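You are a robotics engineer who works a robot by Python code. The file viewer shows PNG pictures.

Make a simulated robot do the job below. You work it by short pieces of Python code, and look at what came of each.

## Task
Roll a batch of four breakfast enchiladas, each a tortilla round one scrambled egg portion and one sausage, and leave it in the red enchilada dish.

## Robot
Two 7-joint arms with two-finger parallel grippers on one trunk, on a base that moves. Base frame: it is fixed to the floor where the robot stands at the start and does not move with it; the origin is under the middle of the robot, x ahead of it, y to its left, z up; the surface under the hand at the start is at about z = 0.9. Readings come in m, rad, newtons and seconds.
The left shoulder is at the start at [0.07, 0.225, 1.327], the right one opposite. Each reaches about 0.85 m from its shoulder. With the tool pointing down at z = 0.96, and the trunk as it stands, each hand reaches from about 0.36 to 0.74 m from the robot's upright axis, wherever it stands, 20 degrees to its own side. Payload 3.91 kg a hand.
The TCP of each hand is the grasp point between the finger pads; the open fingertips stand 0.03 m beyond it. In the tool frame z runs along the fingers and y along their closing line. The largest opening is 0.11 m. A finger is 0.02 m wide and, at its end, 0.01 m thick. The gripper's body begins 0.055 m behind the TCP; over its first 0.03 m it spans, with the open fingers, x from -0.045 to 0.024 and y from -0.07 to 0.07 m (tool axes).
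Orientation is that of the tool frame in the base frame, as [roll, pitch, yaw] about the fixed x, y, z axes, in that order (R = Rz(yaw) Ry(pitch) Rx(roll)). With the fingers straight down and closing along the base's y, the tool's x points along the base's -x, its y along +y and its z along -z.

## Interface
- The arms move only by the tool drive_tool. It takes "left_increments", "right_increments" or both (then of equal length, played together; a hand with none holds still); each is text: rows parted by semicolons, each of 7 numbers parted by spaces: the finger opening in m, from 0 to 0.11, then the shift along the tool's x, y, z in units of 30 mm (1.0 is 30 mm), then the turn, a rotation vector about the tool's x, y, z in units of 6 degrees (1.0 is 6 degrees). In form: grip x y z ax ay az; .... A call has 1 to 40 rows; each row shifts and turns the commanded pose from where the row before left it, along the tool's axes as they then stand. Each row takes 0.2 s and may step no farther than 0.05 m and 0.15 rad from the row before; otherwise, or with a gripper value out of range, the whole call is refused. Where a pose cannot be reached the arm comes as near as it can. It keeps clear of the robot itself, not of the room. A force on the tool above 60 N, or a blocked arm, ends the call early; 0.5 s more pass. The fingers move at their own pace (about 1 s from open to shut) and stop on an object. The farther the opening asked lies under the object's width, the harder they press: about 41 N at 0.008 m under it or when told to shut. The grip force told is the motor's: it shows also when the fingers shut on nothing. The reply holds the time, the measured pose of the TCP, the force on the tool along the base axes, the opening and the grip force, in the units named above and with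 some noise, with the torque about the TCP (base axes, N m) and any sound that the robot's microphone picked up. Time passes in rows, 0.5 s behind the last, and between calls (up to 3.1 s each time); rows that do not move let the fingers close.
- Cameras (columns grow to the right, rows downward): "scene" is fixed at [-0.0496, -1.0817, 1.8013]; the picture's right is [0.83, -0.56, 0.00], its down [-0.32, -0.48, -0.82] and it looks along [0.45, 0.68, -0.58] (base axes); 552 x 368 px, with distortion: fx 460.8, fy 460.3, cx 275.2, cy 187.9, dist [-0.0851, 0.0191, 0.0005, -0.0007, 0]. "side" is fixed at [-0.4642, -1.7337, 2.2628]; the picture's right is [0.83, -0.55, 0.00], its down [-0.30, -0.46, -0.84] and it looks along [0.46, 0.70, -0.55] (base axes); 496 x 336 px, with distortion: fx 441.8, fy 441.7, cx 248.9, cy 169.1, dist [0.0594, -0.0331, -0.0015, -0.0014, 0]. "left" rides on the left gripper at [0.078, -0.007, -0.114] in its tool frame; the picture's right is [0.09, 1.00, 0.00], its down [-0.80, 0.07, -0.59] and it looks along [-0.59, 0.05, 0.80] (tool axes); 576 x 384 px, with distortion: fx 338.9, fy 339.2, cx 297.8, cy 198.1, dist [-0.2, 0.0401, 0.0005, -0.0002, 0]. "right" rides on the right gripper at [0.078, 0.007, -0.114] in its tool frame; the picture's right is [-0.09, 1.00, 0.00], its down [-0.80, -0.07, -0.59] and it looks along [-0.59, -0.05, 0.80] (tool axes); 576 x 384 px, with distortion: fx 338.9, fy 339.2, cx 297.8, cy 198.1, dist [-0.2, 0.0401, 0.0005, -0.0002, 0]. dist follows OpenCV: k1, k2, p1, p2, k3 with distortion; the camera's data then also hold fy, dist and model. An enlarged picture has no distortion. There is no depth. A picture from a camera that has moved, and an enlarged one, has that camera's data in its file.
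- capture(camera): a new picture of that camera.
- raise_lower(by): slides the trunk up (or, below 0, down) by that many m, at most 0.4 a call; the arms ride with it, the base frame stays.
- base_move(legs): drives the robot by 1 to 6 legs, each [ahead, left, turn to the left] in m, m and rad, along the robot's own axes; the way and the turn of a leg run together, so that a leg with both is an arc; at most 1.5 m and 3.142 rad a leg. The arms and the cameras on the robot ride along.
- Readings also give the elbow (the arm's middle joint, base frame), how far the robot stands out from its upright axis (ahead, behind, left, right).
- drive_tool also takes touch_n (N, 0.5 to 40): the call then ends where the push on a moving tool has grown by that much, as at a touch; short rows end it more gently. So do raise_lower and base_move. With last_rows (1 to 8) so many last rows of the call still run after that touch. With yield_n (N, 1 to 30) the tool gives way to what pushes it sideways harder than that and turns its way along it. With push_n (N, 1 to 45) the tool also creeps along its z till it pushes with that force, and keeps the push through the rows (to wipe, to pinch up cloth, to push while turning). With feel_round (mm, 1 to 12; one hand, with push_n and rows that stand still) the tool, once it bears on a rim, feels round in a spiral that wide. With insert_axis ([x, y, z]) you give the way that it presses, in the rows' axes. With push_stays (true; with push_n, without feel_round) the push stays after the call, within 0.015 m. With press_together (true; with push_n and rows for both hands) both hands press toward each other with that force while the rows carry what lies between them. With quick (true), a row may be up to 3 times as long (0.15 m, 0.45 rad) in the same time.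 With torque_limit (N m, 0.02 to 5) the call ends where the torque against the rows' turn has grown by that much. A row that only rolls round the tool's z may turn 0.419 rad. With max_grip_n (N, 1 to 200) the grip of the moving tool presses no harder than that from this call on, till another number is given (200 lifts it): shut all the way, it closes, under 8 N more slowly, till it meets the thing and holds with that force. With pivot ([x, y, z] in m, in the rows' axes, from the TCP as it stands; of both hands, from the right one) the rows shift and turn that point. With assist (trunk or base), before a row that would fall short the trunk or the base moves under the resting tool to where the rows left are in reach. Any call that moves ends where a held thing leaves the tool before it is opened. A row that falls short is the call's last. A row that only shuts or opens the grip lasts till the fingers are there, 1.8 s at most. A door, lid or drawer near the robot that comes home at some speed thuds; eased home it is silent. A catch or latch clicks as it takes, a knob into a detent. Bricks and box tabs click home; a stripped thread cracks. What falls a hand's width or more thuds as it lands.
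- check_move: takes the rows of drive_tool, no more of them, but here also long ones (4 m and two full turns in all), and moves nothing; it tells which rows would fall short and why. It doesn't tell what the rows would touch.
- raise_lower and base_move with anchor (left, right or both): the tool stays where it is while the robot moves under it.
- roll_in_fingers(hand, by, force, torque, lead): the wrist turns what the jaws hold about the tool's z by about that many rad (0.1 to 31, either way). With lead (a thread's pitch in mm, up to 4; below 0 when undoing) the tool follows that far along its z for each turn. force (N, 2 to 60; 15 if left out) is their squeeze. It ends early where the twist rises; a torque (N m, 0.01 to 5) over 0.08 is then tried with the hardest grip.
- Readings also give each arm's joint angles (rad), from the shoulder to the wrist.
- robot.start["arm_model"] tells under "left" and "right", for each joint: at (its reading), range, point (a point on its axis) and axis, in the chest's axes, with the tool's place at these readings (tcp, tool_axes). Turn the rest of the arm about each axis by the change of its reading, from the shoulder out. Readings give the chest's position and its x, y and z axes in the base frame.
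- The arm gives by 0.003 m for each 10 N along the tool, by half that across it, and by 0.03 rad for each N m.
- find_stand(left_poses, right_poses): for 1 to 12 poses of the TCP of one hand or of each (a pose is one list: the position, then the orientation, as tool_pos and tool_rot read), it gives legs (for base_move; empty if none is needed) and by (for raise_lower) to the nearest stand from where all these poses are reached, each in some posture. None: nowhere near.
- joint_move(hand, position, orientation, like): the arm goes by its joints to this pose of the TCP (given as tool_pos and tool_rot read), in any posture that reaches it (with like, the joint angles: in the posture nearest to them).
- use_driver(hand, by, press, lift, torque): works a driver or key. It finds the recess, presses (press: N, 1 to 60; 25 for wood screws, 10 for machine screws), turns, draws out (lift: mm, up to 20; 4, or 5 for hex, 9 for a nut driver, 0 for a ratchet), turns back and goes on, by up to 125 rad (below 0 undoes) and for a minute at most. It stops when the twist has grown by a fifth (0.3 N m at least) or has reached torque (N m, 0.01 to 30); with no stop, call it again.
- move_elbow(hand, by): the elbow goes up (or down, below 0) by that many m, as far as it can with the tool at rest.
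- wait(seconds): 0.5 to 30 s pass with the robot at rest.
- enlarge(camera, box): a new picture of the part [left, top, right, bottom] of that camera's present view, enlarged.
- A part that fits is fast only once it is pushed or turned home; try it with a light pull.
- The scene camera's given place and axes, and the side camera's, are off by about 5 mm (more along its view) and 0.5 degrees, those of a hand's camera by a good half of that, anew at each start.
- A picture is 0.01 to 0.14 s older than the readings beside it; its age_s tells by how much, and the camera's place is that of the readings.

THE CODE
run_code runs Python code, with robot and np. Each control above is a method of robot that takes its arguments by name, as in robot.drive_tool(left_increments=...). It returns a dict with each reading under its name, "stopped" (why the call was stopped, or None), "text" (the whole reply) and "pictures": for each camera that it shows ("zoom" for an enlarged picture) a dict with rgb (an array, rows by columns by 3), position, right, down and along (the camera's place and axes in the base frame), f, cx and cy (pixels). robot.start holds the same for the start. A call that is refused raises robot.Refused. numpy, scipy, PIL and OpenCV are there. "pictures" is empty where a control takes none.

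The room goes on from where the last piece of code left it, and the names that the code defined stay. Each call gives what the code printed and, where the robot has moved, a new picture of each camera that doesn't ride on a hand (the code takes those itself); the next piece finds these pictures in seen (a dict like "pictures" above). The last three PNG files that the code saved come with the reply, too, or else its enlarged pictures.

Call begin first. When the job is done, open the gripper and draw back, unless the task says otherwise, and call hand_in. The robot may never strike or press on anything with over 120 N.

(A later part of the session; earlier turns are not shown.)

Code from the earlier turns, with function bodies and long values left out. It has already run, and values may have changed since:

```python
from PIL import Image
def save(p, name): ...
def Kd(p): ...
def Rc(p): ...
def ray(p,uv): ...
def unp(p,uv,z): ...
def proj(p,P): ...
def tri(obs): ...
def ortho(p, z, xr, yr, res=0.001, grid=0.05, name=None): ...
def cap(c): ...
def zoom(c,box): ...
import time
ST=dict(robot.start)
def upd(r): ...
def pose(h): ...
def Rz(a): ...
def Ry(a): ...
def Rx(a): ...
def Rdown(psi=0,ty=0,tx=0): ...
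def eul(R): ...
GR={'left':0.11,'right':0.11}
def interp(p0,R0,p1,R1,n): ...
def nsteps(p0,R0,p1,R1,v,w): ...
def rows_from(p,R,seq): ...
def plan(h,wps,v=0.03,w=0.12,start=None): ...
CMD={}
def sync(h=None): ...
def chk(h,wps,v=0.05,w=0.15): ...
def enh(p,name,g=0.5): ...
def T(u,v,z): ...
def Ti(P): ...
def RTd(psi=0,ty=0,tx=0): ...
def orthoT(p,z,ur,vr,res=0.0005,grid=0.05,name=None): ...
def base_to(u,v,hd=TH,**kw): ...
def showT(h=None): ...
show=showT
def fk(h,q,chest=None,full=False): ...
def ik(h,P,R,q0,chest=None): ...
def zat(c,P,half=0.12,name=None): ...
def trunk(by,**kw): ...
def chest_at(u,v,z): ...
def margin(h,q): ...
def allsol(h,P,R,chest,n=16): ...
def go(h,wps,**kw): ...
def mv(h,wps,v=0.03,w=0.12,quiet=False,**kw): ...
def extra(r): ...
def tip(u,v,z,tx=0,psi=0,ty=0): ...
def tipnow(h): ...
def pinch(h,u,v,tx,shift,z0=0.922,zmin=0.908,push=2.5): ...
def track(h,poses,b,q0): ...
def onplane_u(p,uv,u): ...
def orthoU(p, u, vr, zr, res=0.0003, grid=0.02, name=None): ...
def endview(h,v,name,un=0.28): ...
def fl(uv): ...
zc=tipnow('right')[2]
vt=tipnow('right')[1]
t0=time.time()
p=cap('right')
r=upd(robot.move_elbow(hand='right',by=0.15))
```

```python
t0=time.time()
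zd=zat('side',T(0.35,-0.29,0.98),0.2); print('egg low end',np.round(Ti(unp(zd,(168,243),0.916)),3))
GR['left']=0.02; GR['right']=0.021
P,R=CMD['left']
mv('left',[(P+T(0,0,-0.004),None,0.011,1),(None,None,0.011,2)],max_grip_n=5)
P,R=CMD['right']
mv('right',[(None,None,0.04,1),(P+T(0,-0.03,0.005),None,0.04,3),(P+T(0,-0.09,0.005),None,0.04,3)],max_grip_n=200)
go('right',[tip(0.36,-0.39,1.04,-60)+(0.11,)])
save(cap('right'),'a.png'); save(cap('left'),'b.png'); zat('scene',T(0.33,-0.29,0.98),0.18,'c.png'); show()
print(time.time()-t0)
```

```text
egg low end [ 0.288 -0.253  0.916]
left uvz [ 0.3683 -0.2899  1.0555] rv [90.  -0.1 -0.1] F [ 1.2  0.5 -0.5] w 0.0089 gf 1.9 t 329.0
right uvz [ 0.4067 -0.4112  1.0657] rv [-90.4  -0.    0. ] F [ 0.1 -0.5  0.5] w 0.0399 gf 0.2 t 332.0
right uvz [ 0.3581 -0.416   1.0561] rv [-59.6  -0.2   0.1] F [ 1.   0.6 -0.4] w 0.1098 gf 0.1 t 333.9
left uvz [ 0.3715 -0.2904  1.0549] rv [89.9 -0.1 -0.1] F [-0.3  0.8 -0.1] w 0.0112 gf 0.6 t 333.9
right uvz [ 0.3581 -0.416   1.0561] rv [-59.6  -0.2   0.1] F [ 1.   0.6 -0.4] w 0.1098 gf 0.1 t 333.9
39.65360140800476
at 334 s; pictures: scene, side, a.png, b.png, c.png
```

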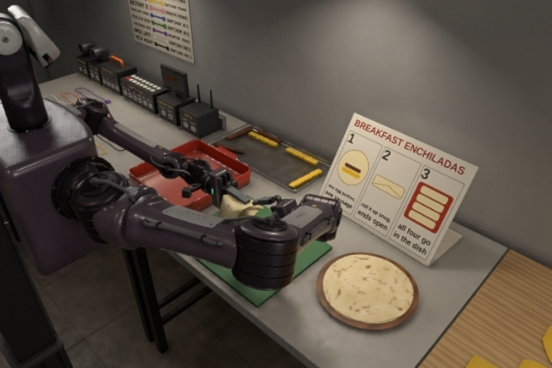

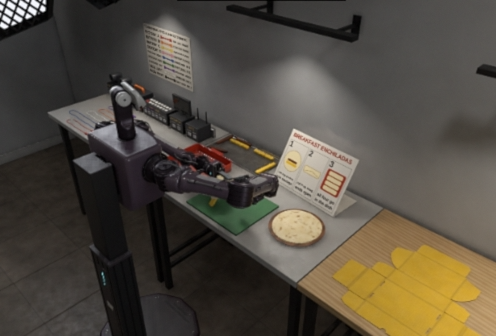

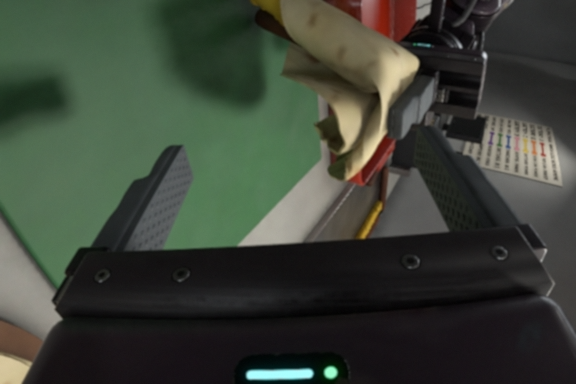

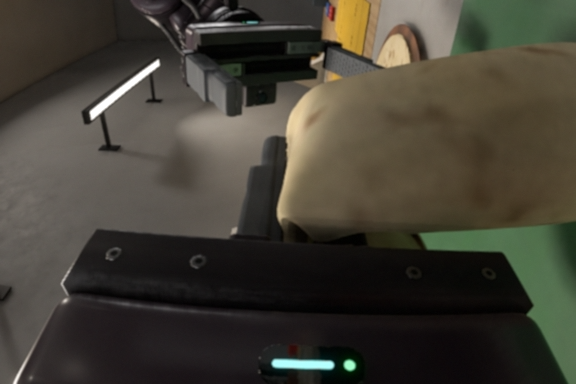

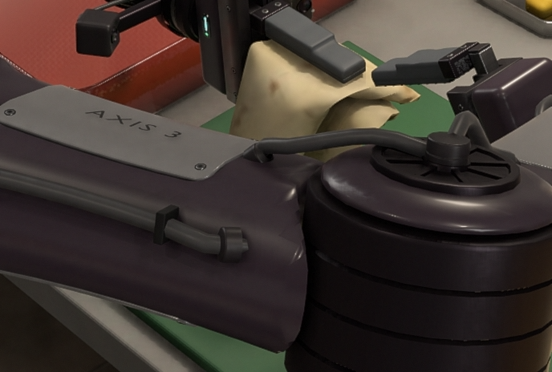

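```python
t0=time.time()
go('right',[tip(0.28,-0.43,1.0,-72)])
p=cap('right'); 
Image.fromarray(np.rot90(p['rgb'],1).copy()).save('a.png')
z=zat('right',T(0.34,-0.26,0.98),0.14); Image.fromarray(np.rot90((255*(z['rgb']/255.)**0.7).astype(np.uint8),1).copy()).save('b.png')
print(time.time()-t0)
```

```text
right uvz [ 0.2785 -0.4582  1.0093] rv [-72.   -0.4  -0.2] F [-0.2  0.6 -0.3] w 0.1098 gf 0.2 t 335.4
12.352010250091553
at 336 s; pictures: scene, side, a.png, b.png
```

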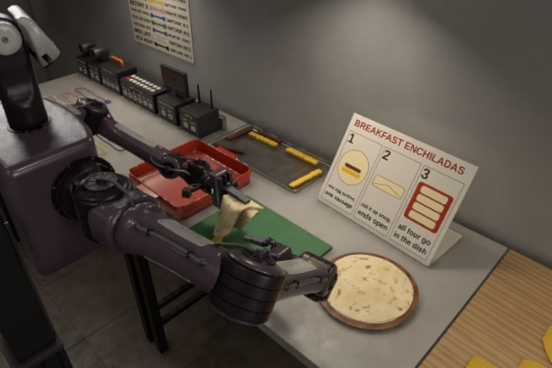

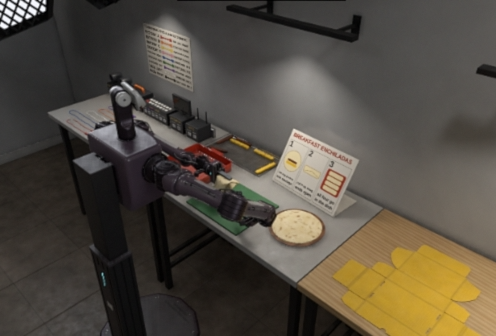

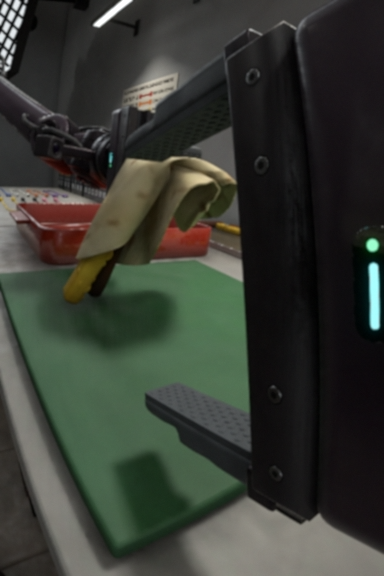

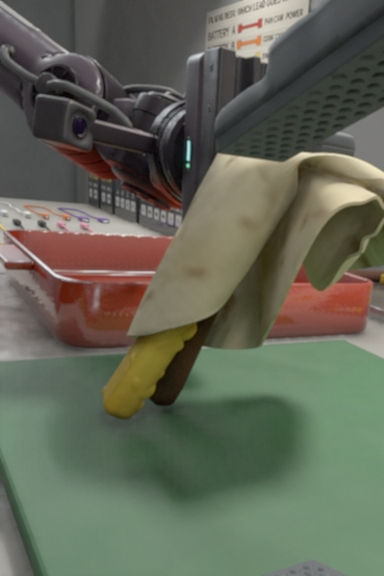

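```python
t0=time.time()
def held(u,v,z,tx,d=0.055):
    R=RTd(0,0,tx); return (T(u,v,z)+(d-0.03)*R[:,2],R)
def rview(name,P,half=0.14,k=1,g=0.7,h='right'):
    z=zat(h,P,half); Image.fromarray(np.rot90((255*(z['rgb']/255.)**g).astype(np.uint8),k).copy()).save(name); return z
mv('left',[(None,None,0.007,1)],max_grip_n=5)
go('left',[held(0.392,-0.265,1.04,86),held(0.412,-0.265,1.02,78)],v=0.008)
rview('a.png',T(0.35,-0.26,0.97))
go('left',[held(0.44,-0.265,0.988,62),held(0.452,-0.265,0.965,52)],v=0.008)
rview('b.png',T(0.36,-0.26,0.96)); zat('scene',T(0.38,-0.27,0.95),0.18,'c.png')
print(time.time()-t0)
```

```text
left uvz [ 0.3715 -0.2901  1.0553] rv [89.9 -0.  -0.1] F [ 1.1  0.1 -0.3] w 0.0052 gf 21.4 t 338.4
left uvz [ 0.4119 -0.2884  1.0151] rv [78.2  0.   0.1] F [ 0.3 -0.8 -0.8] w 0.0071 gf 2.5 t 340.7
left uvz [ 0.4524 -0.2848  0.9501] rv [51.8  0.2 -0.1] F [ 0.1 -1.   0.2] w 0.007 gf 1.8 t 343.7
49.42227816581726
at 344 s; pictures: scene, side, a.png, b.png, c.png
```

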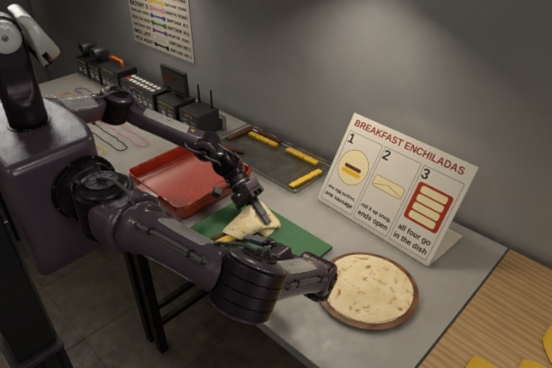

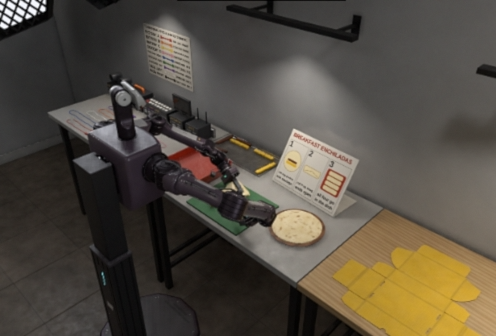

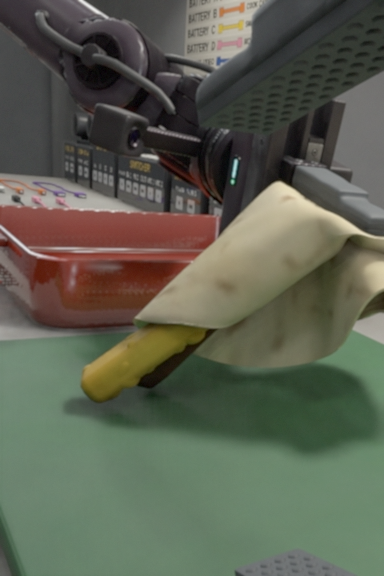

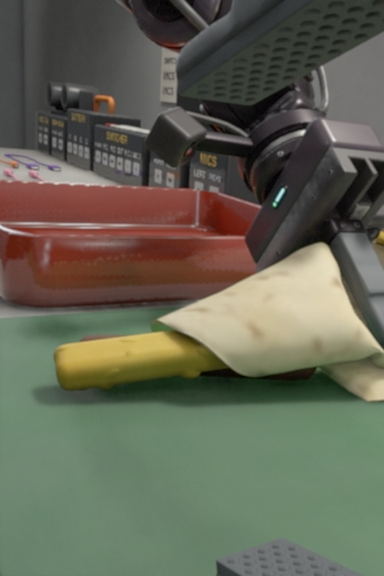

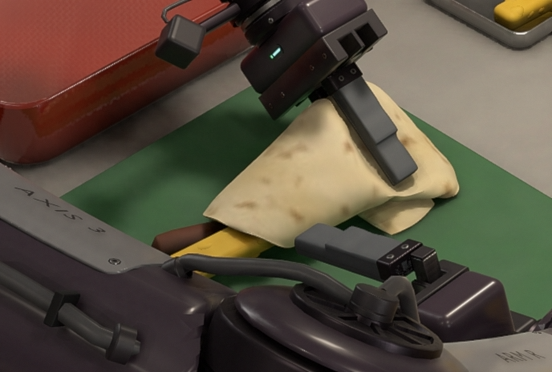

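```python
t0=time.time()
go('left',[held(0.50,-0.265,0.972,52),held(0.525,-0.265,0.985,52)],v=0.008)
rview('b.png',T(0.38,-0.26,0.95),0.16); 
go('right',[tip(0.27,-0.40,1.08,-30)])
save(cap('right'),'a.png');zat('scene',T(0.42,-0.27,0.95),0.2,'c.png')
print(time.time()-t0)
```

```text
left uvz [ 0.5258 -0.2848  0.9699] rv [51.8  0.2 -0.1] F [-0.3 -0.1 -0.9] w 0.007 gf 1.6 t 347.0
right uvz [ 0.2695 -0.4132  1.1054] rv [-29.7  -0.3  -0.1] F [-0.4  0.1 -0.5] w 0.1098 gf 0.1 t 349.4
31.05278730392456
at 349 s; pictures: scene, side, b.png, a.png, c.png
```

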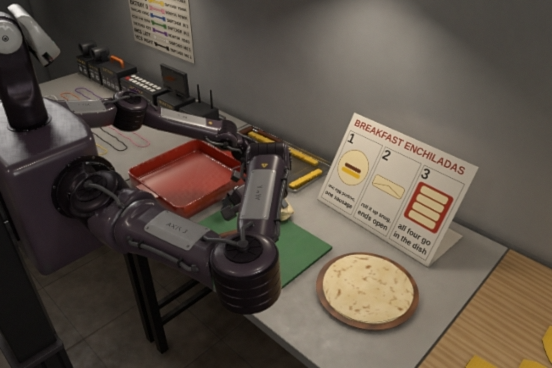

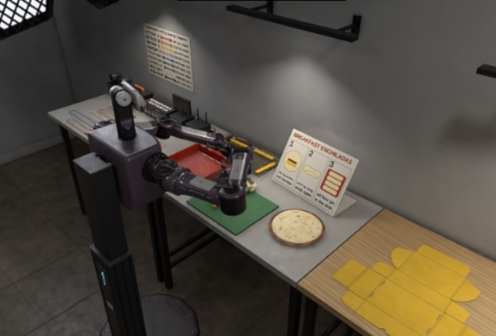

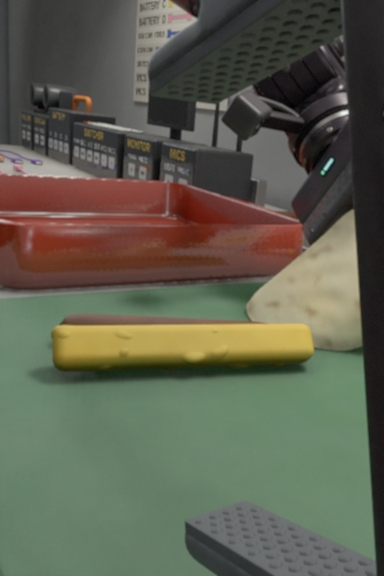

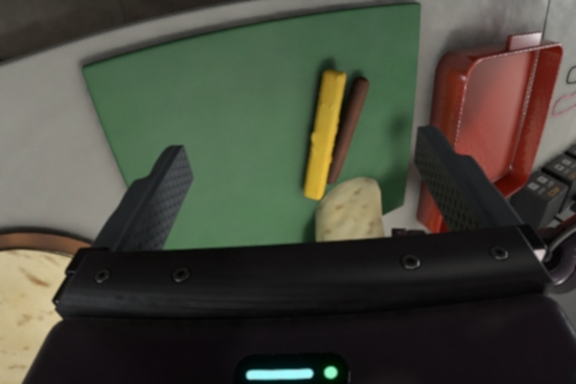

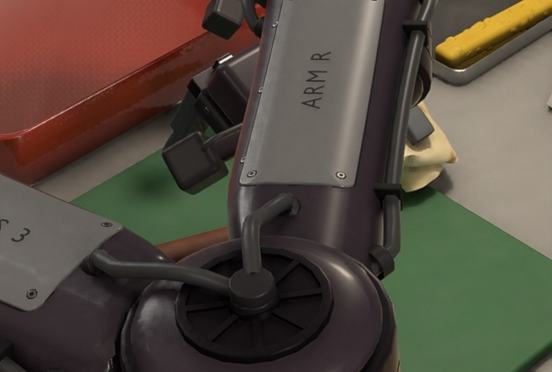

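```python
t0=time.time()
go('right',[tip(0.33,-0.60,1.12,-10)])
go('left',[held(0.51,-0.28,1.04,60),held(0.45,-0.35,1.04,60)],v=0.015)
go('left',[held(0.45,-0.35,0.968,52)],v=0.012)
mv('left',[held(0.45,-0.35,0.975,50)+(0.04,2),(None,None,0.04,1)],max_grip_n=200)
go('left',[held(0.45,-0.32,0.985,40),held(0.45,-0.27,1.0,35),tip(0.40,-0.28,1.04,10)+(0.11,),tip(0.35,-0.30,1.06,5)],v=0.015)
p=cap('left'); save(p,'a.png'); orthoT(p,0.92,(0.22,0.58),(-0.5,-0.12),name='b.png'); zat('scene',T(0.40,-0.33,0.93),0.2,'c.png')
print(time.time()-t0)
```

```text
NOT MOVED: right hand would fall short: row 5 (row 5: joint 3, 5 at its end (1 is at the shoulder); short by 0.007 m and 0.017 rad; another posture of the arm reaches the last pose; with assist the robot looks for a place from which the rows are in reach)
Traceback (most recent call last):
  File "code79", line 3, in <module>
    go('right',[tip(0.33,-0.60,1.12,-10)])
    ~~^^^^^^^^^^^^^^^^^^^^^^^^^^^^^^^^^^^^
  File "code21", line 6, in go
    print('NOT MOVED:',r['text']); raise RuntimeError('unreachable')
                                   ^^^^^^^^^^^^^^^^^^^^^^^^^^^^^^^^^
RuntimeError: unreachable
at 349 s; pictures: scene, side
```

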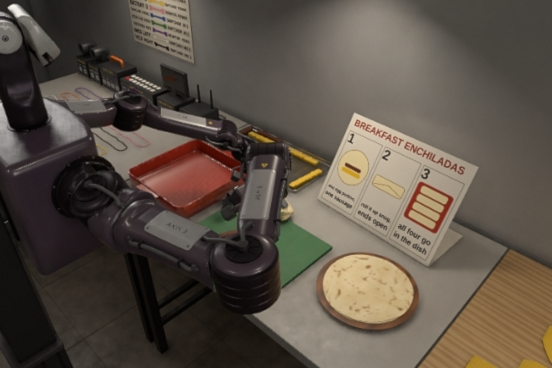

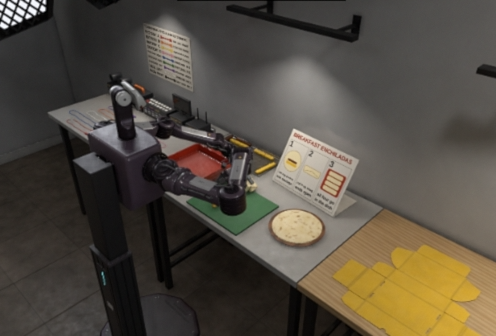

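```python
t0=time.time()
go('right',[tip(0.36,-0.50,1.12,-25,0,-20),tip(0.52,-0.54,1.27,0,0,-45)],w=0.15)
go('left',[held(0.51,-0.28,1.04,60),held(0.45,-0.35,1.04,60)],v=0.015)
go('left',[held(0.45,-0.35,0.968,52)],v=0.012)
mv('left',[held(0.45,-0.35,0.975,50)+(0.04,2),(None,None,0.04,1)],max_grip_n=200)
go('left',[held(0.45,-0.32,0.985,40),held(0.45,-0.27,1.0,35),tip(0.40,-0.28,1.04,15)+(0.11,),tip(0.35,-0.28,1.06,15)],v=0.015)
p=cap('left'); save(p,'a.png'); orthoT(p,0.92,(0.22,0.58),(-0.5,-0.12),name='b.png'); zat('scene',T(0.40,-0.33,0.93),0.2,'c.png')
print(time.time()-t0)
```

```text
right uvz [ 0.4965 -0.5381  1.2931] rv [ -0.  -45.2   0. ] F [0.3 0.3 0.1] w 0.1098 gf 0.0 t 352.5
left uvz [ 0.4505 -0.3723  1.0269] rv [59.8  0.2 -0.3] F [ 0.3  1.2 -1.3] w 0.007 gf 2.2 t 355.9
left uvz [ 0.45   -0.3709  0.9524] rv [52.3  0.1 -0.1] F [ 0.4 -0.3  0.9] w 0.007 gf 1.5 t 358.0
left uvz [ 0.4515 -0.3705  0.9597] rv [49.9 -0.1  0.2] F [-0.8 -0.1 -0.3] w 0.0398 gf 0.1 t 358.9
left uvz [ 0.3518 -0.2715  1.0895] rv [14.9 -0.1 -0.1] F [-0.  -0.2  0.1] w 0.1097 gf 0.1 t 363.1
63.15263366699219
at 363 s; pictures: scene, side, a.png, b.png, c.png
```

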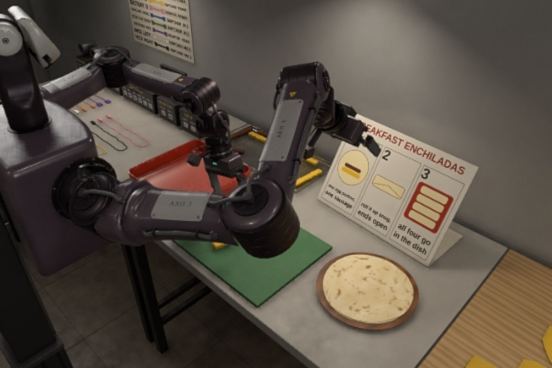

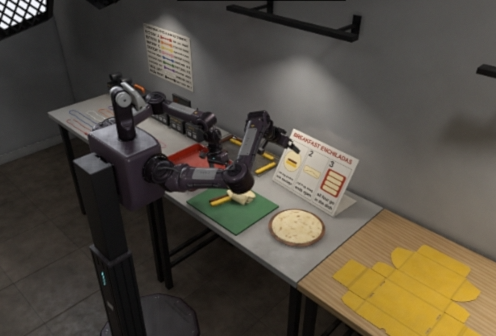

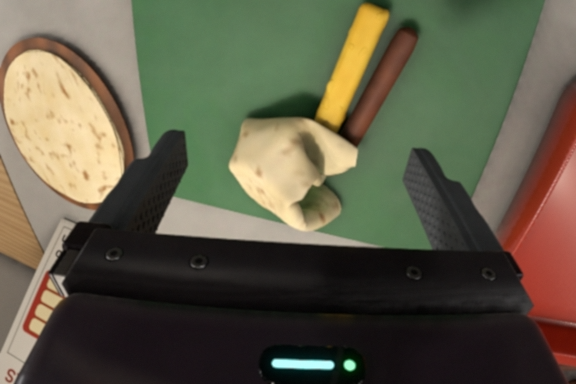

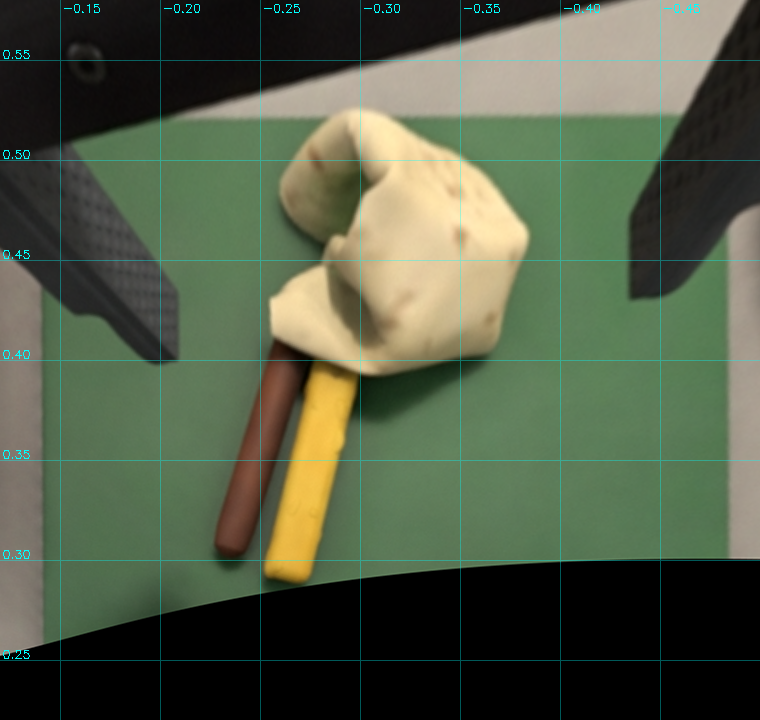

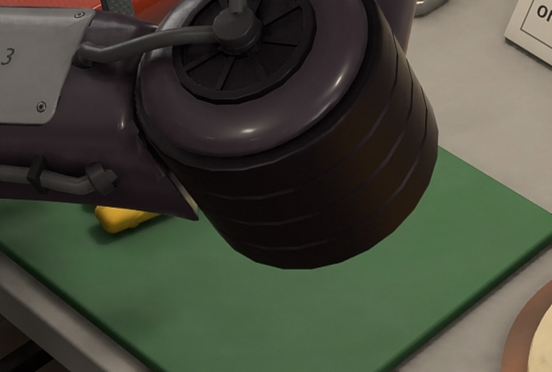

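```python
t0=time.time()
def hview(h,name,P,half=0.12,g=0.8):
    z=zat(h,P,half); Image.fromarray((255*(z['rgb'][::-1,::-1]/255.)**g).astype(np.uint8)).save(name); return z
C=T(0.46,-0.32,0.935)
go('left',[tip(0.40,-0.25,0.99,45,0,-10)])
za=hview('left','a.png',C)
go('left',[tip(0.38,-0.05,1.10,15)])
base_to(-0.11,-0.02)
zb=zat('scene',C,0.12,'b.png')
go('right',[tip(0.33,-0.33,1.03,0,0,-25)],w=0.15)
zc_=hview('right','c.png',C)
print(time.time()-t0)
```

```text
left uvz [ 0.3952 -0.2305  1.0101] rv [44.7 -9.4 -4. ] F [ 0.   0.  -0.4] w 0.1097 gf 0.0 t 364.6
left uvz [ 0.3801 -0.0432  1.1284] rv [15.3 -0.1 -0.4] F [-0.4  0.2  0.4] w 0.1097 gf 0.0 t 367.4
base [-0.1075 -0.0218  0.    ] 11.974817918234205
right uvz [ 0.317  -0.3308  1.0564] rv [  0.2 -25.3   0.1] F [-0.9  0.5  0.4] w 0.1098 gf 0.1 t 373.1
18.10433053970337
at 373 s; pictures: scene, side, a.png, b.png, c.png
```

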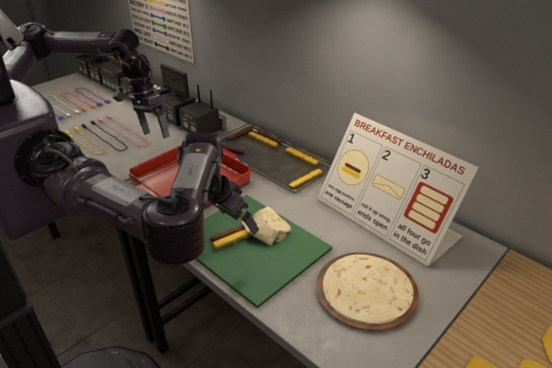

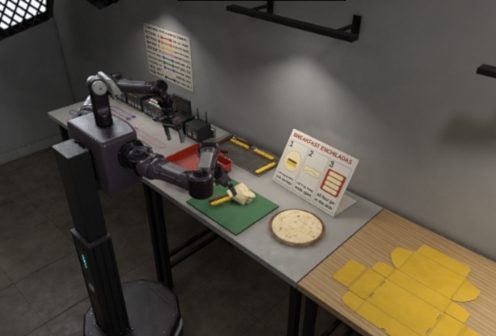

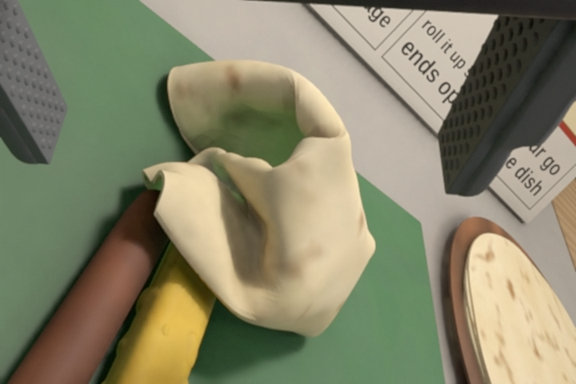

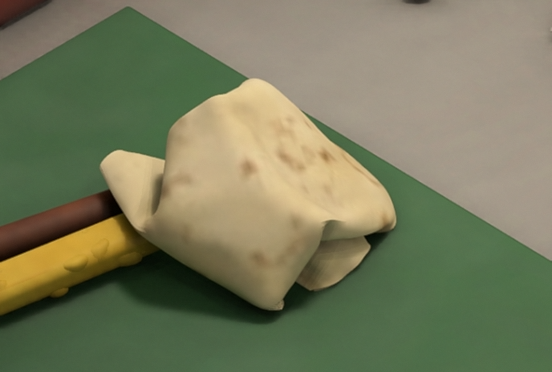

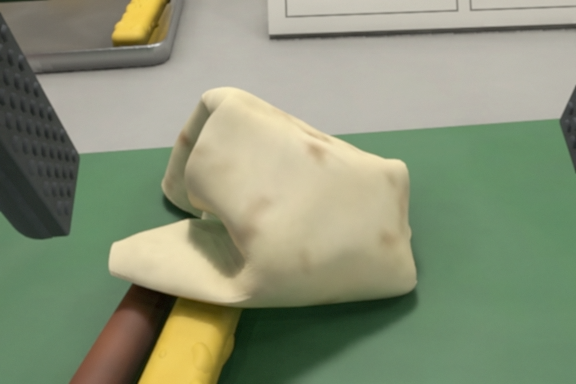

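```python
t0=time.time()
go('right',[tip(0.345,-0.262,0.97,0,-14)+(0.076,),(None,None,0.076,1),tip(0.345,-0.262,0.9155,0,-14)],max_grip_n=200,v=0.02)
save(cap('right'),'a.png')
mv('right',[(None,None,0.052,1),(None,None,0.052,1)])
go('right',[tip(0.325,-0.245,0.9155,0,-12),tip(0.33,-0.168,0.9155,0,0)],v=0.012)
save(cap('right'),'b.png')
go('right',[(None,None,0.066,1),tip(0.33,-0.168,0.97,0,0),tip(0.37,-0.27,1.02,0,0)+(0.11,)])
pt=cap('right'); orthoT(pt,0.935,(0.28,0.56),(-0.42,-0.12),0.0004,0.02,name='c.png')
print(time.time()-t0)
```

```text
right uvz [ 0.3445 -0.2609  0.9448] rv [ 0.  -0.1 13.8] F [-1.1 -0.7  0.9] w 0.0759 gf 0.0 t 375.4
right uvz [ 0.3441 -0.2612  0.9451] rv [ 0.   0.  13.8] F [ 0.6  0.7 -0.1] w 0.0519 gf 0.1 t 376.3
right uvz [ 0.33   -0.168   0.9466] rv [ 0.1 -0.  -0. ] F [-0.2  0.6  0.4] w 0.0519 gf 0.1 t 379.5
right uvz [ 0.3696 -0.2707  1.0491] rv [ 0.1 -0.2 -0.2] F [ 0.1  0.8 -0.3] w 0.1097 gf 0.0 t 382.3
25.73839783668518
at 382 s; pictures: scene, side, a.png, b.png, c.png
```

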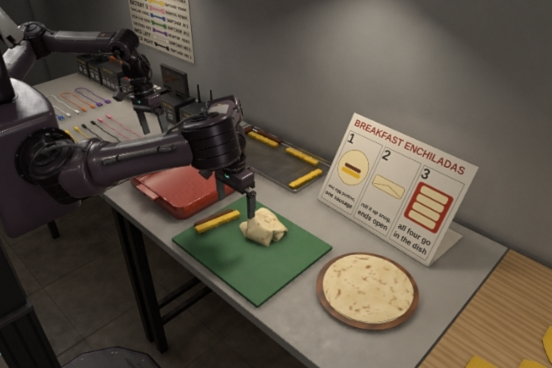

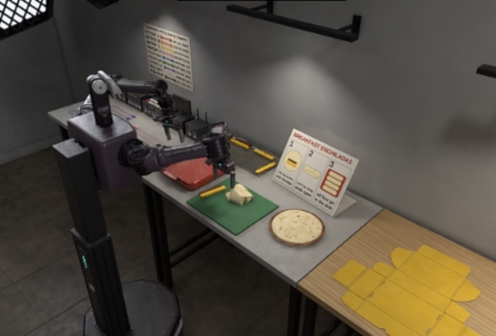

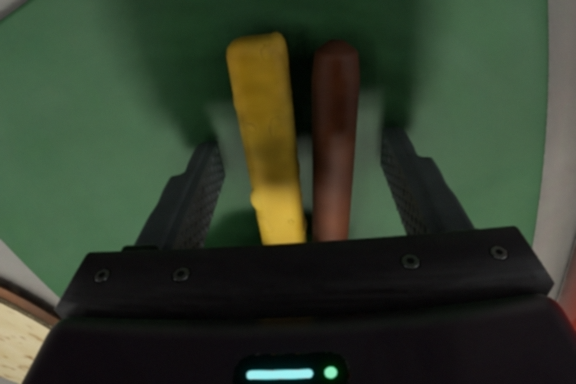

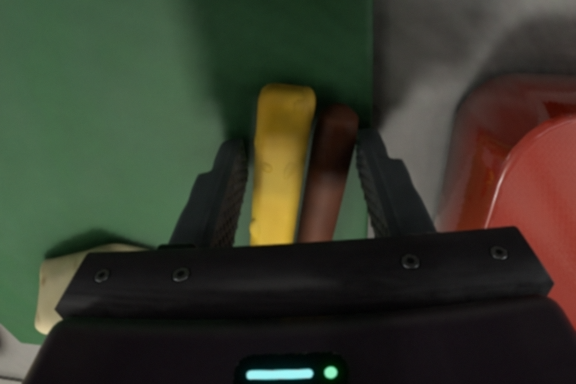

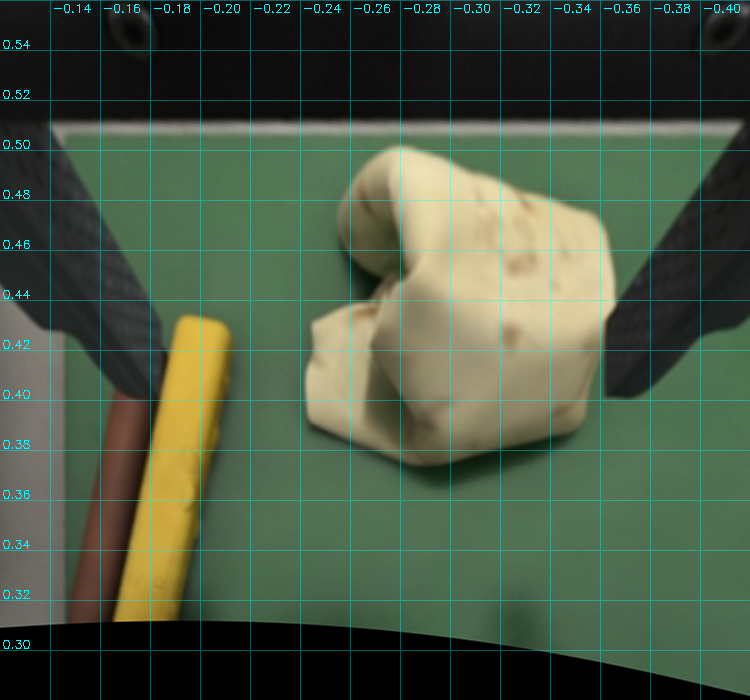

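```python
t0=time.time()
C=T(0.43,-0.29,0.93)
go('right',[tip(0.42,-0.235,0.985,48,0,0)])
za=hview('right','a.png',C,0.09)
go('right',[tip(0.42,-0.30,1.03,0,0,0),tip(0.43,-0.385,0.975,-62,0,0)],w=0.15)
zb=hview('right','b.png',T(0.43,-0.33,0.93),0.09)
zat('side',C,0.1,'c.png')
print(time.time()-t0)
```

```text
NOT MOVED: right hand would fall short: row 6 (row 6: joint 3, 5 at its end (1 is at the shoulder); short by 0.006 m and 0.052 rad; the last pose is in reach with the trunk moved by 0.1 m; with assist the robot looks for a place from which the rows are in reach)
Traceback (most recent call last):
  File "code83", line 4, in <module>
    go('right',[tip(0.42,-0.235,0.985,48,0,0)])
    ~~^^^^^^^^^^^^^^^^^^^^^^^^^^^^^^^^^^^^^^^^^
  File "code21", line 6, in go
    print('NOT MOVED:',r['text']); raise RuntimeError('unreachable')
                                   ^^^^^^^^^^^^^^^^^^^^^^^^^^^^^^^^^
RuntimeError: unreachable
at 382 s; pictures: scene, side
```

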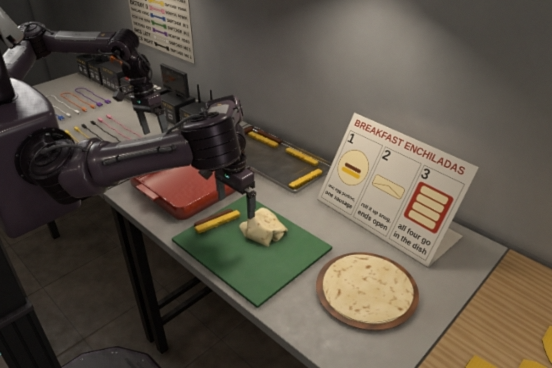

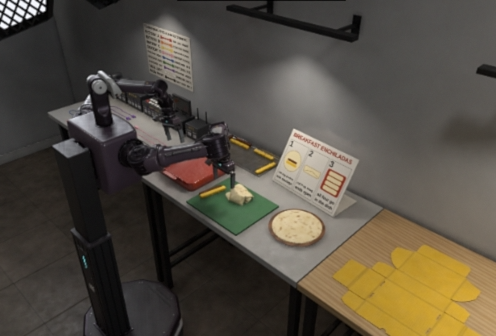

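```python
t0=time.time()
go('right',[tip(0.43,-0.40,0.985,-60,0,0)],w=0.15)
zb=hview('right','b.png',T(0.43,-0.33,0.93),0.09)
go('right',[tip(0.40,-0.45,1.05,-30,0,0)],w=0.15)
go('left',[tip(0.40,-0.05,1.07,40),tip(0.41,-0.21,0.985,62)],w=0.15)
za=hview('left','a.png',T(0.43,-0.27,0.93),0.09)
print(time.time()-t0)
```

```text
right uvz [ 0.4305 -0.4268  0.9996] rv [-59.6   0.2  -0.4] F [ 0.4  0.7 -0.6] w 0.1097 gf 0.0 t 384.2
right uvz [ 0.3991 -0.4642  1.0756] rv [-29.7   0.1  -0.1] F [0.  0.  0.4] w 0.1097 gf 0.1 t 386.3
left uvz [ 0.4099 -0.183   0.9996] rv [62.  -0.1 -0.2] F [-0.5 -0.3  0.2] w 0.1097 gf 0.0 t 389.7
14.604547023773193
at 390 s; pictures: scene, side, b.png, a.png
```

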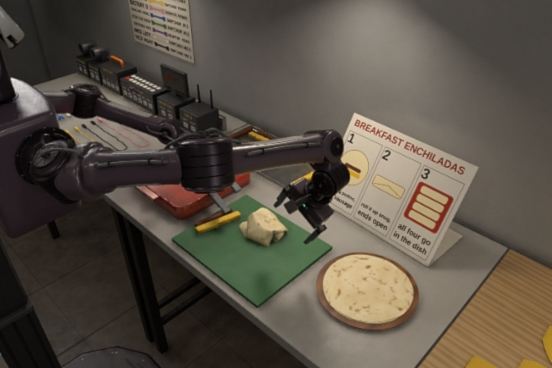

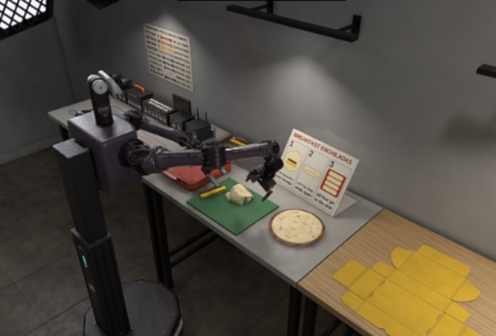

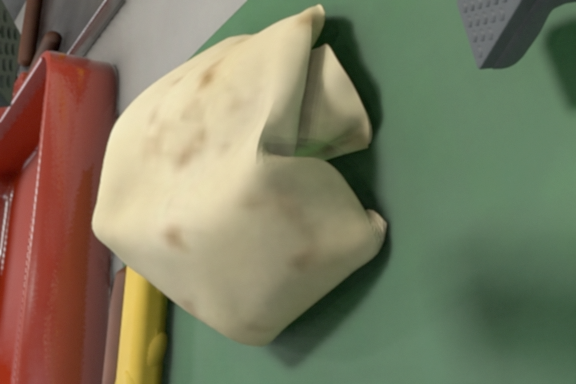

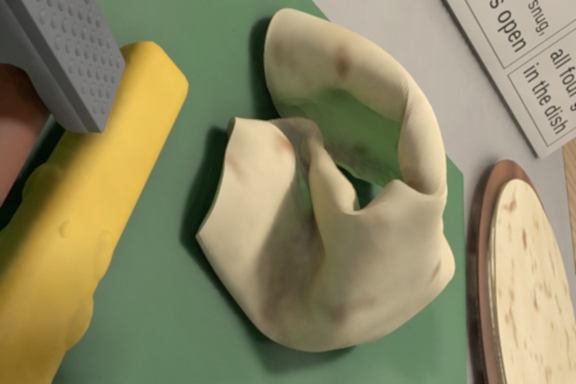

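```python
t0=time.time()
for a,b in (((198,238),(0.392,-0.243)),((235,119),(0.432,-0.245))):
    X,e=tri([(za,fl(a)),(pt,proj(pt,T(*b,0.935)))]); print(np.round(Ti(X),4),e)
go('left',[tip(0.40,-0.05,1.07,40),tip(0.40,0.05,1.12,20)],w=0.15)
go('right',[tip(0.41,-0.30,1.04,0)+(0.024,),tip(0.413,-0.248,1.0,0),tip(0.413,-0.248,0.95,0)],w=0.15)
save(cap('right'),'a.png'); zat('scene',T(0.42,-0.27,0.94),0.11,'b.png')
print(time.time()-t0)
```

```text
[ 0.3989 -0.2415  0.9191] [array([-0.4,  0.8]), array([-0. , -0.3])]
[ 0.4398 -0.244   0.9217] [array([-0.7,  1.2]), array([-0.1, -0.5])]
left uvz [0.399  0.061  1.1494] rv [19.8  0.   0.1] F [ 0.2 -0.   0.5] w 0.1097 gf 0.1 t 392.3
right uvz [ 0.4133 -0.2473  0.9798] rv [ 0.1 -0.  -0. ] F [-0.3  0.6 -0.1] w 0.024 gf 0.1 t 395.6
10.55373215675354
at 396 s; pictures: scene, side, a.png, b.png
```

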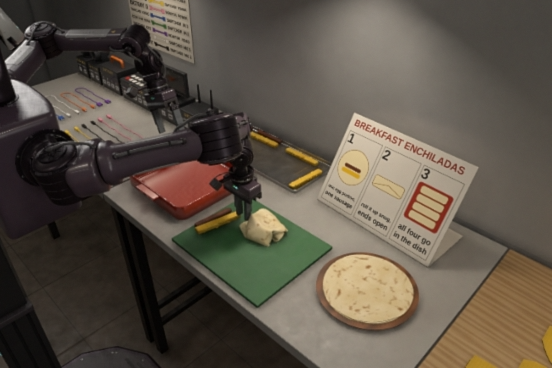

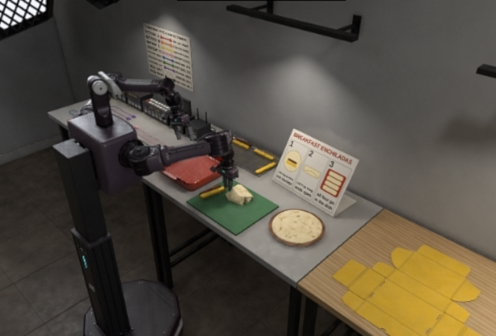

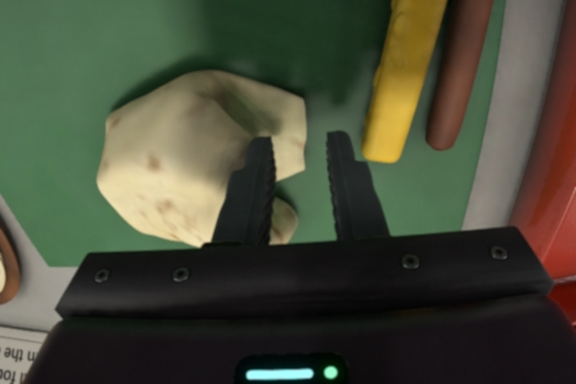

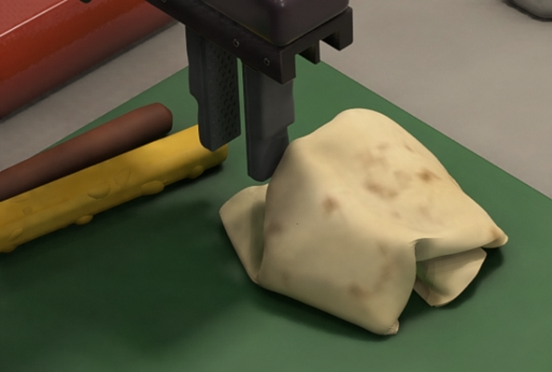

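```python
t0=time.time()
go('right',[tip(0.417,-0.2505,0.935,2)],v=0.01)
pinch('right',0.417,-0.2505,2,0.0)
save(cap('right'),'a.png')
go('right',[tip(0.417,-0.26,0.97,0),tip(0.41,-0.30,1.06,0),tip(0.40,-0.32,1.14,0,0,-10)],v=0.02)
save(cap('right'),'b.png'); zat('scene',T(0.41,-0.31,1.03),0.22,'c.png')
print(time.time()-t0)
```

```text
right uvz [ 0.4181 -0.2504  0.9644] rv [ 1.9  0.1 -0.1] F [ 0.6 -0.4  0.5] w 0.024 gf 0.0 t 396.5
  >> stopped in row 6 (right hand): the force on the tool changed by as much as was asked; the commanded pose now lies on the row's line, as far along as the tool got
right uvz [ 0.4177 -0.2498  0.9434] rv [ 2.1 -0.  -0. ] F [ 0.6 -0.9  2.8] w 0.024 gf 0.2 t 399.7
right uvz [ 0.4172 -0.2501  0.9449] rv [2.2 0.2 0. ] F [ 0.3 -0.4  2.5] w 0.0015 gf 17.3 t 402.5
tip [ 0.4171 -0.2512  0.9149]
right uvz [ 0.3948 -0.3196  1.1708] rv [ 0.  -9.8 -0.2] F [0.  0.2 0.1] w 0.0018 gf 17.5 t 406.2
37.220622062683105
at 407 s; pictures: scene, side, a.png, b.png, c.png
```

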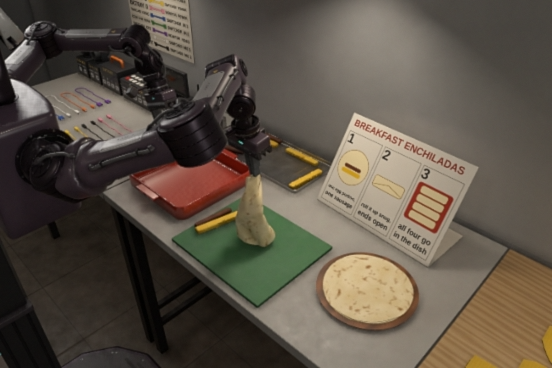

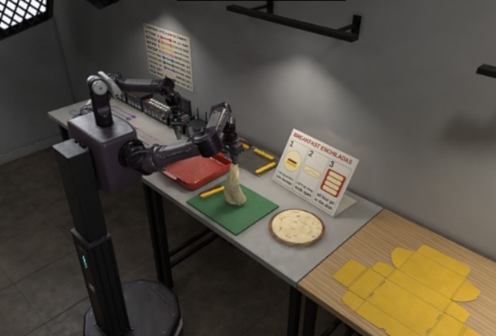

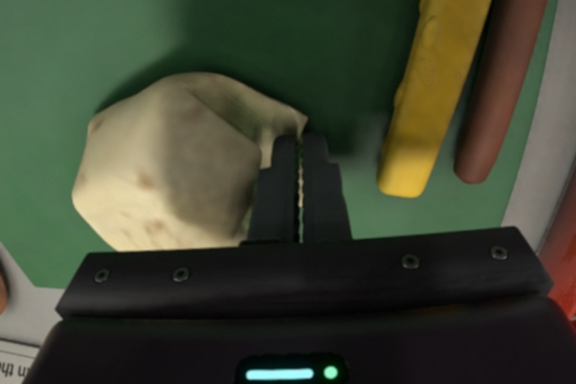

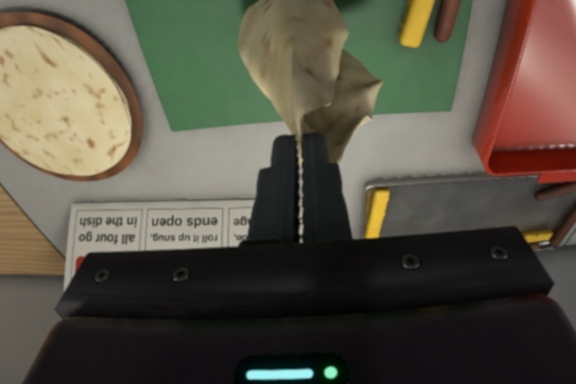

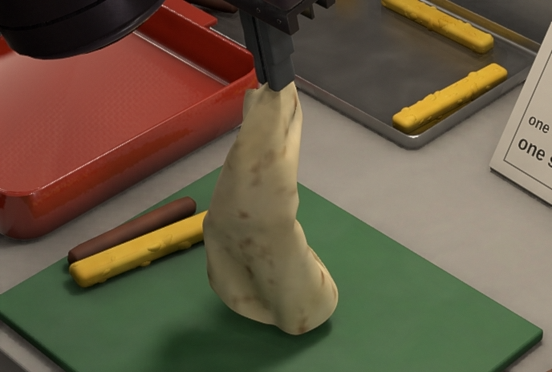

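```python
t0=time.time()
def rv(h,name,P,half=0.14,k=1,g=0.7):
    z=zat(h,P,half); Image.fromarray(np.rot90((255*(z['rgb']/255.)**g).astype(np.uint8),k).copy()).save(name); return z
go('left',[tip(0.39,-0.02,1.10,60),tip(0.385,-0.16,1.05,88)],w=0.15)
zl=rv('left','a.png',T(0.40,-0.32,1.04),0.15,-1)
go('left',[tip(0.31,-0.22,1.05,88,25)],w=0.15)
zl2=rv('left','b.png',T(0.40,-0.32,1.04),0.15,-1)
zat('side',T(0.41,-0.31,1.03),0.2,'c.png')
print(time.time()-t0)
```

```text
left uvz [ 0.3862 -0.1293  1.0513] rv [87.6  0.3  0.4] F [ 0.8 -0.2 -0.2] w 0.1097 gf 0.1 t 413.3
left uvz [ 0.296  -0.1916  1.0503] rv [ 86.3 -19.1 -19.6] F [ 0.   0.1 -0.5] w 0.1097 gf 0.0 t 416.1
30.376104831695557
at 417 s; pictures: scene, side, a.png, b.png, c.png
```

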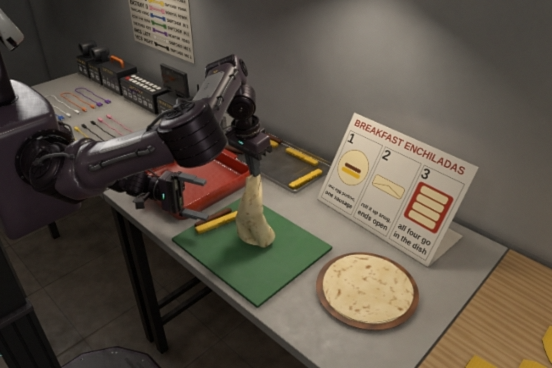

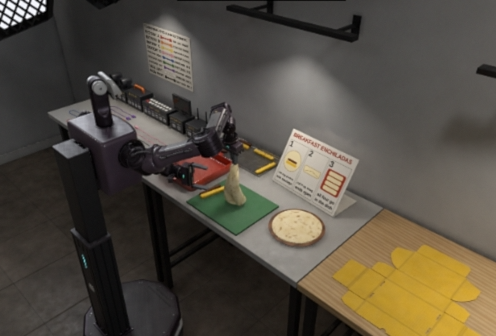

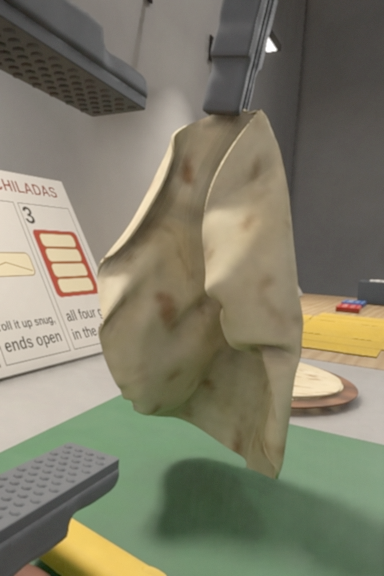

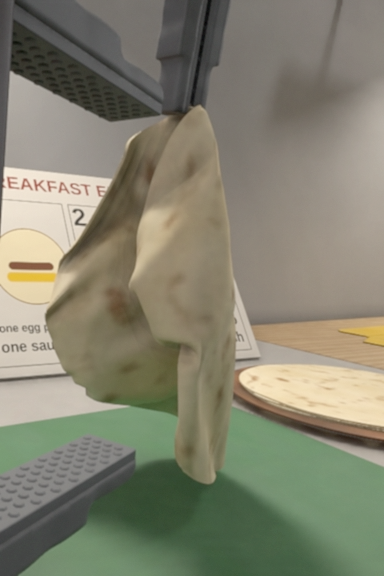

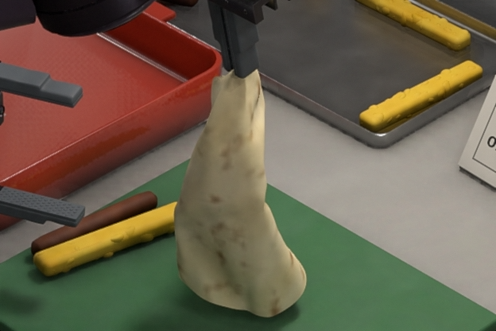

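```python
t0=time.time()
go('left',[tip(0.36,-0.05,1.10,60),tip(0.40,0.03,1.12,20)],w=0.15)
go('right',[tip(0.37,-0.26,1.14,0,0,-8),tip(0.37,-0.27,1.10,-5),tip(0.37,-0.32,1.05,-15),tip(0.37,-0.38,0.99,-30),tip(0.37,-0.43,0.945,-45),tip(0.37,-0.445,0.928,-48)],v=0.018)
save(cap('right'),'a.png'); zat('scene',T(0.39,-0.33,0.93),0.2,'c.png')
go('left',[tip(0.35,-0.20,1.06,25)],w=0.15)
p=cap('left'); orthoT(p,0.92,(0.22,0.58),(-0.5,-0.12),name='b.png');
print(time.time()-t0)
```

```text
left uvz [0.3995 0.0409 1.1506] rv [19.7  0.2 -0.1] F [0.  0.5 0.3] w 0.1097 gf 0.0 t 423.8
right uvz [ 0.3693 -0.4681  0.9483] rv [-47.7   0.    0.3] F [ 0.4  0.  -0.1] w 0.0018 gf 16.9 t 429.8
left uvz [ 0.3496 -0.1853  1.0874] rv [25.   0.1  0.1] F [-1.1  0.4 -1. ] w 0.1097 gf 0.0 t 432.2
42.18500590324402
at 432 s; pictures: scene, side, a.png, c.png, b.png
```

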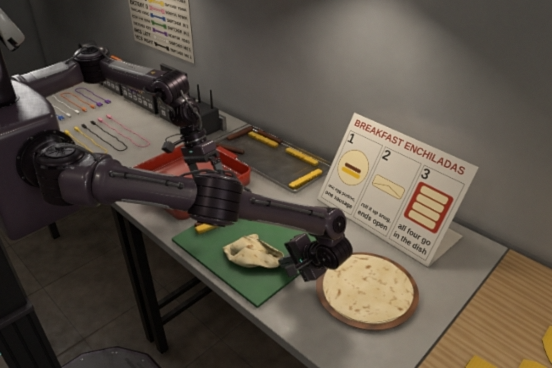

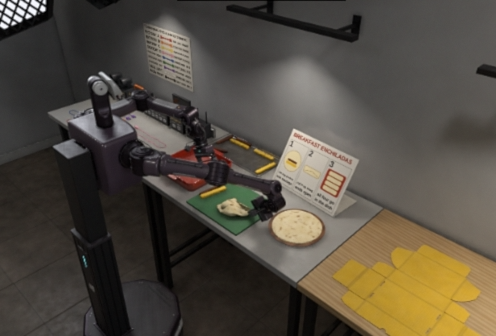

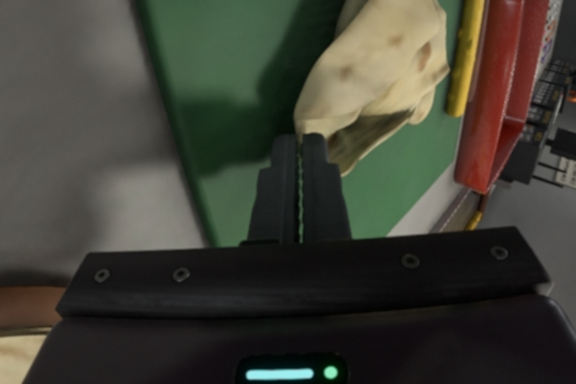

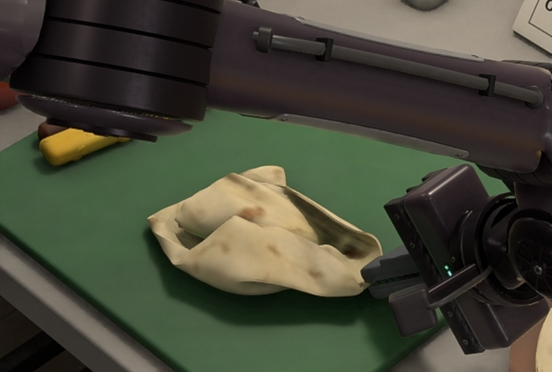

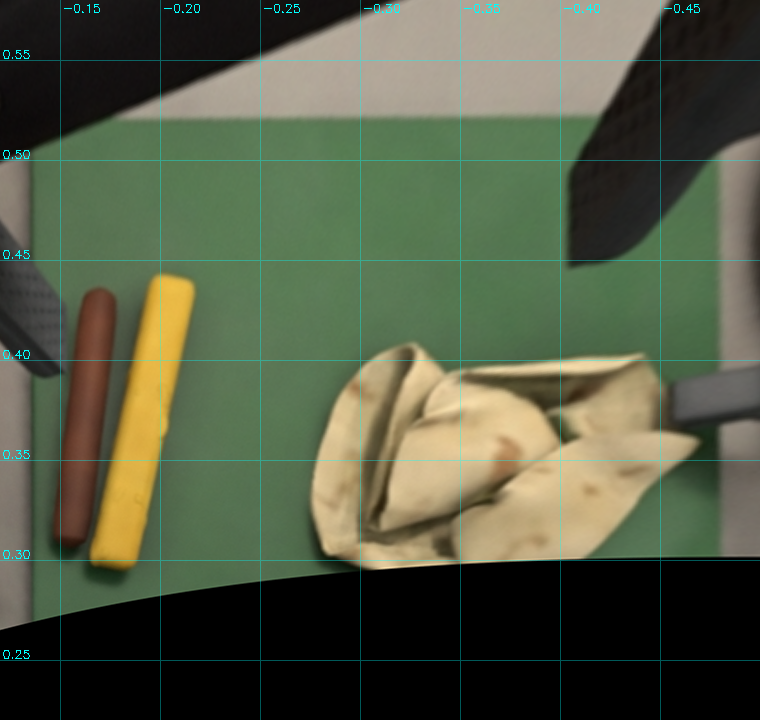

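```python
t0=time.time()
C=T(0.35,-0.35,0.925)
go('left',[tip(0.31,-0.27,1.03,22)],w=0.15)
za=hview('left','a.png',C,0.13)
go('left',[tip(0.33,-0.24,0.99,55)],w=0.15)
zb=hview('left','b.png',C,0.13)
orthoT(za,0.93,(0.25,0.45),(-0.48,-0.24),0.0003,0.02,name='c.png')
print(time.time()-t0)
```

```text
left uvz [ 0.3085 -0.258   1.0573] rv [22.   0.1  0.1] F [-0.1  0.   0.1] w 0.1097 gf 0.1 t 433.7
left uvz [ 0.3294 -0.2147  1.0076] rv [54.7 -0.1  0.1] F [-0.4 -0.1 -0.6] w 0.1097 gf 0.0 t 435.6
16.015913248062134
at 436 s; pictures: scene, side, a.png, b.png, c.png
```

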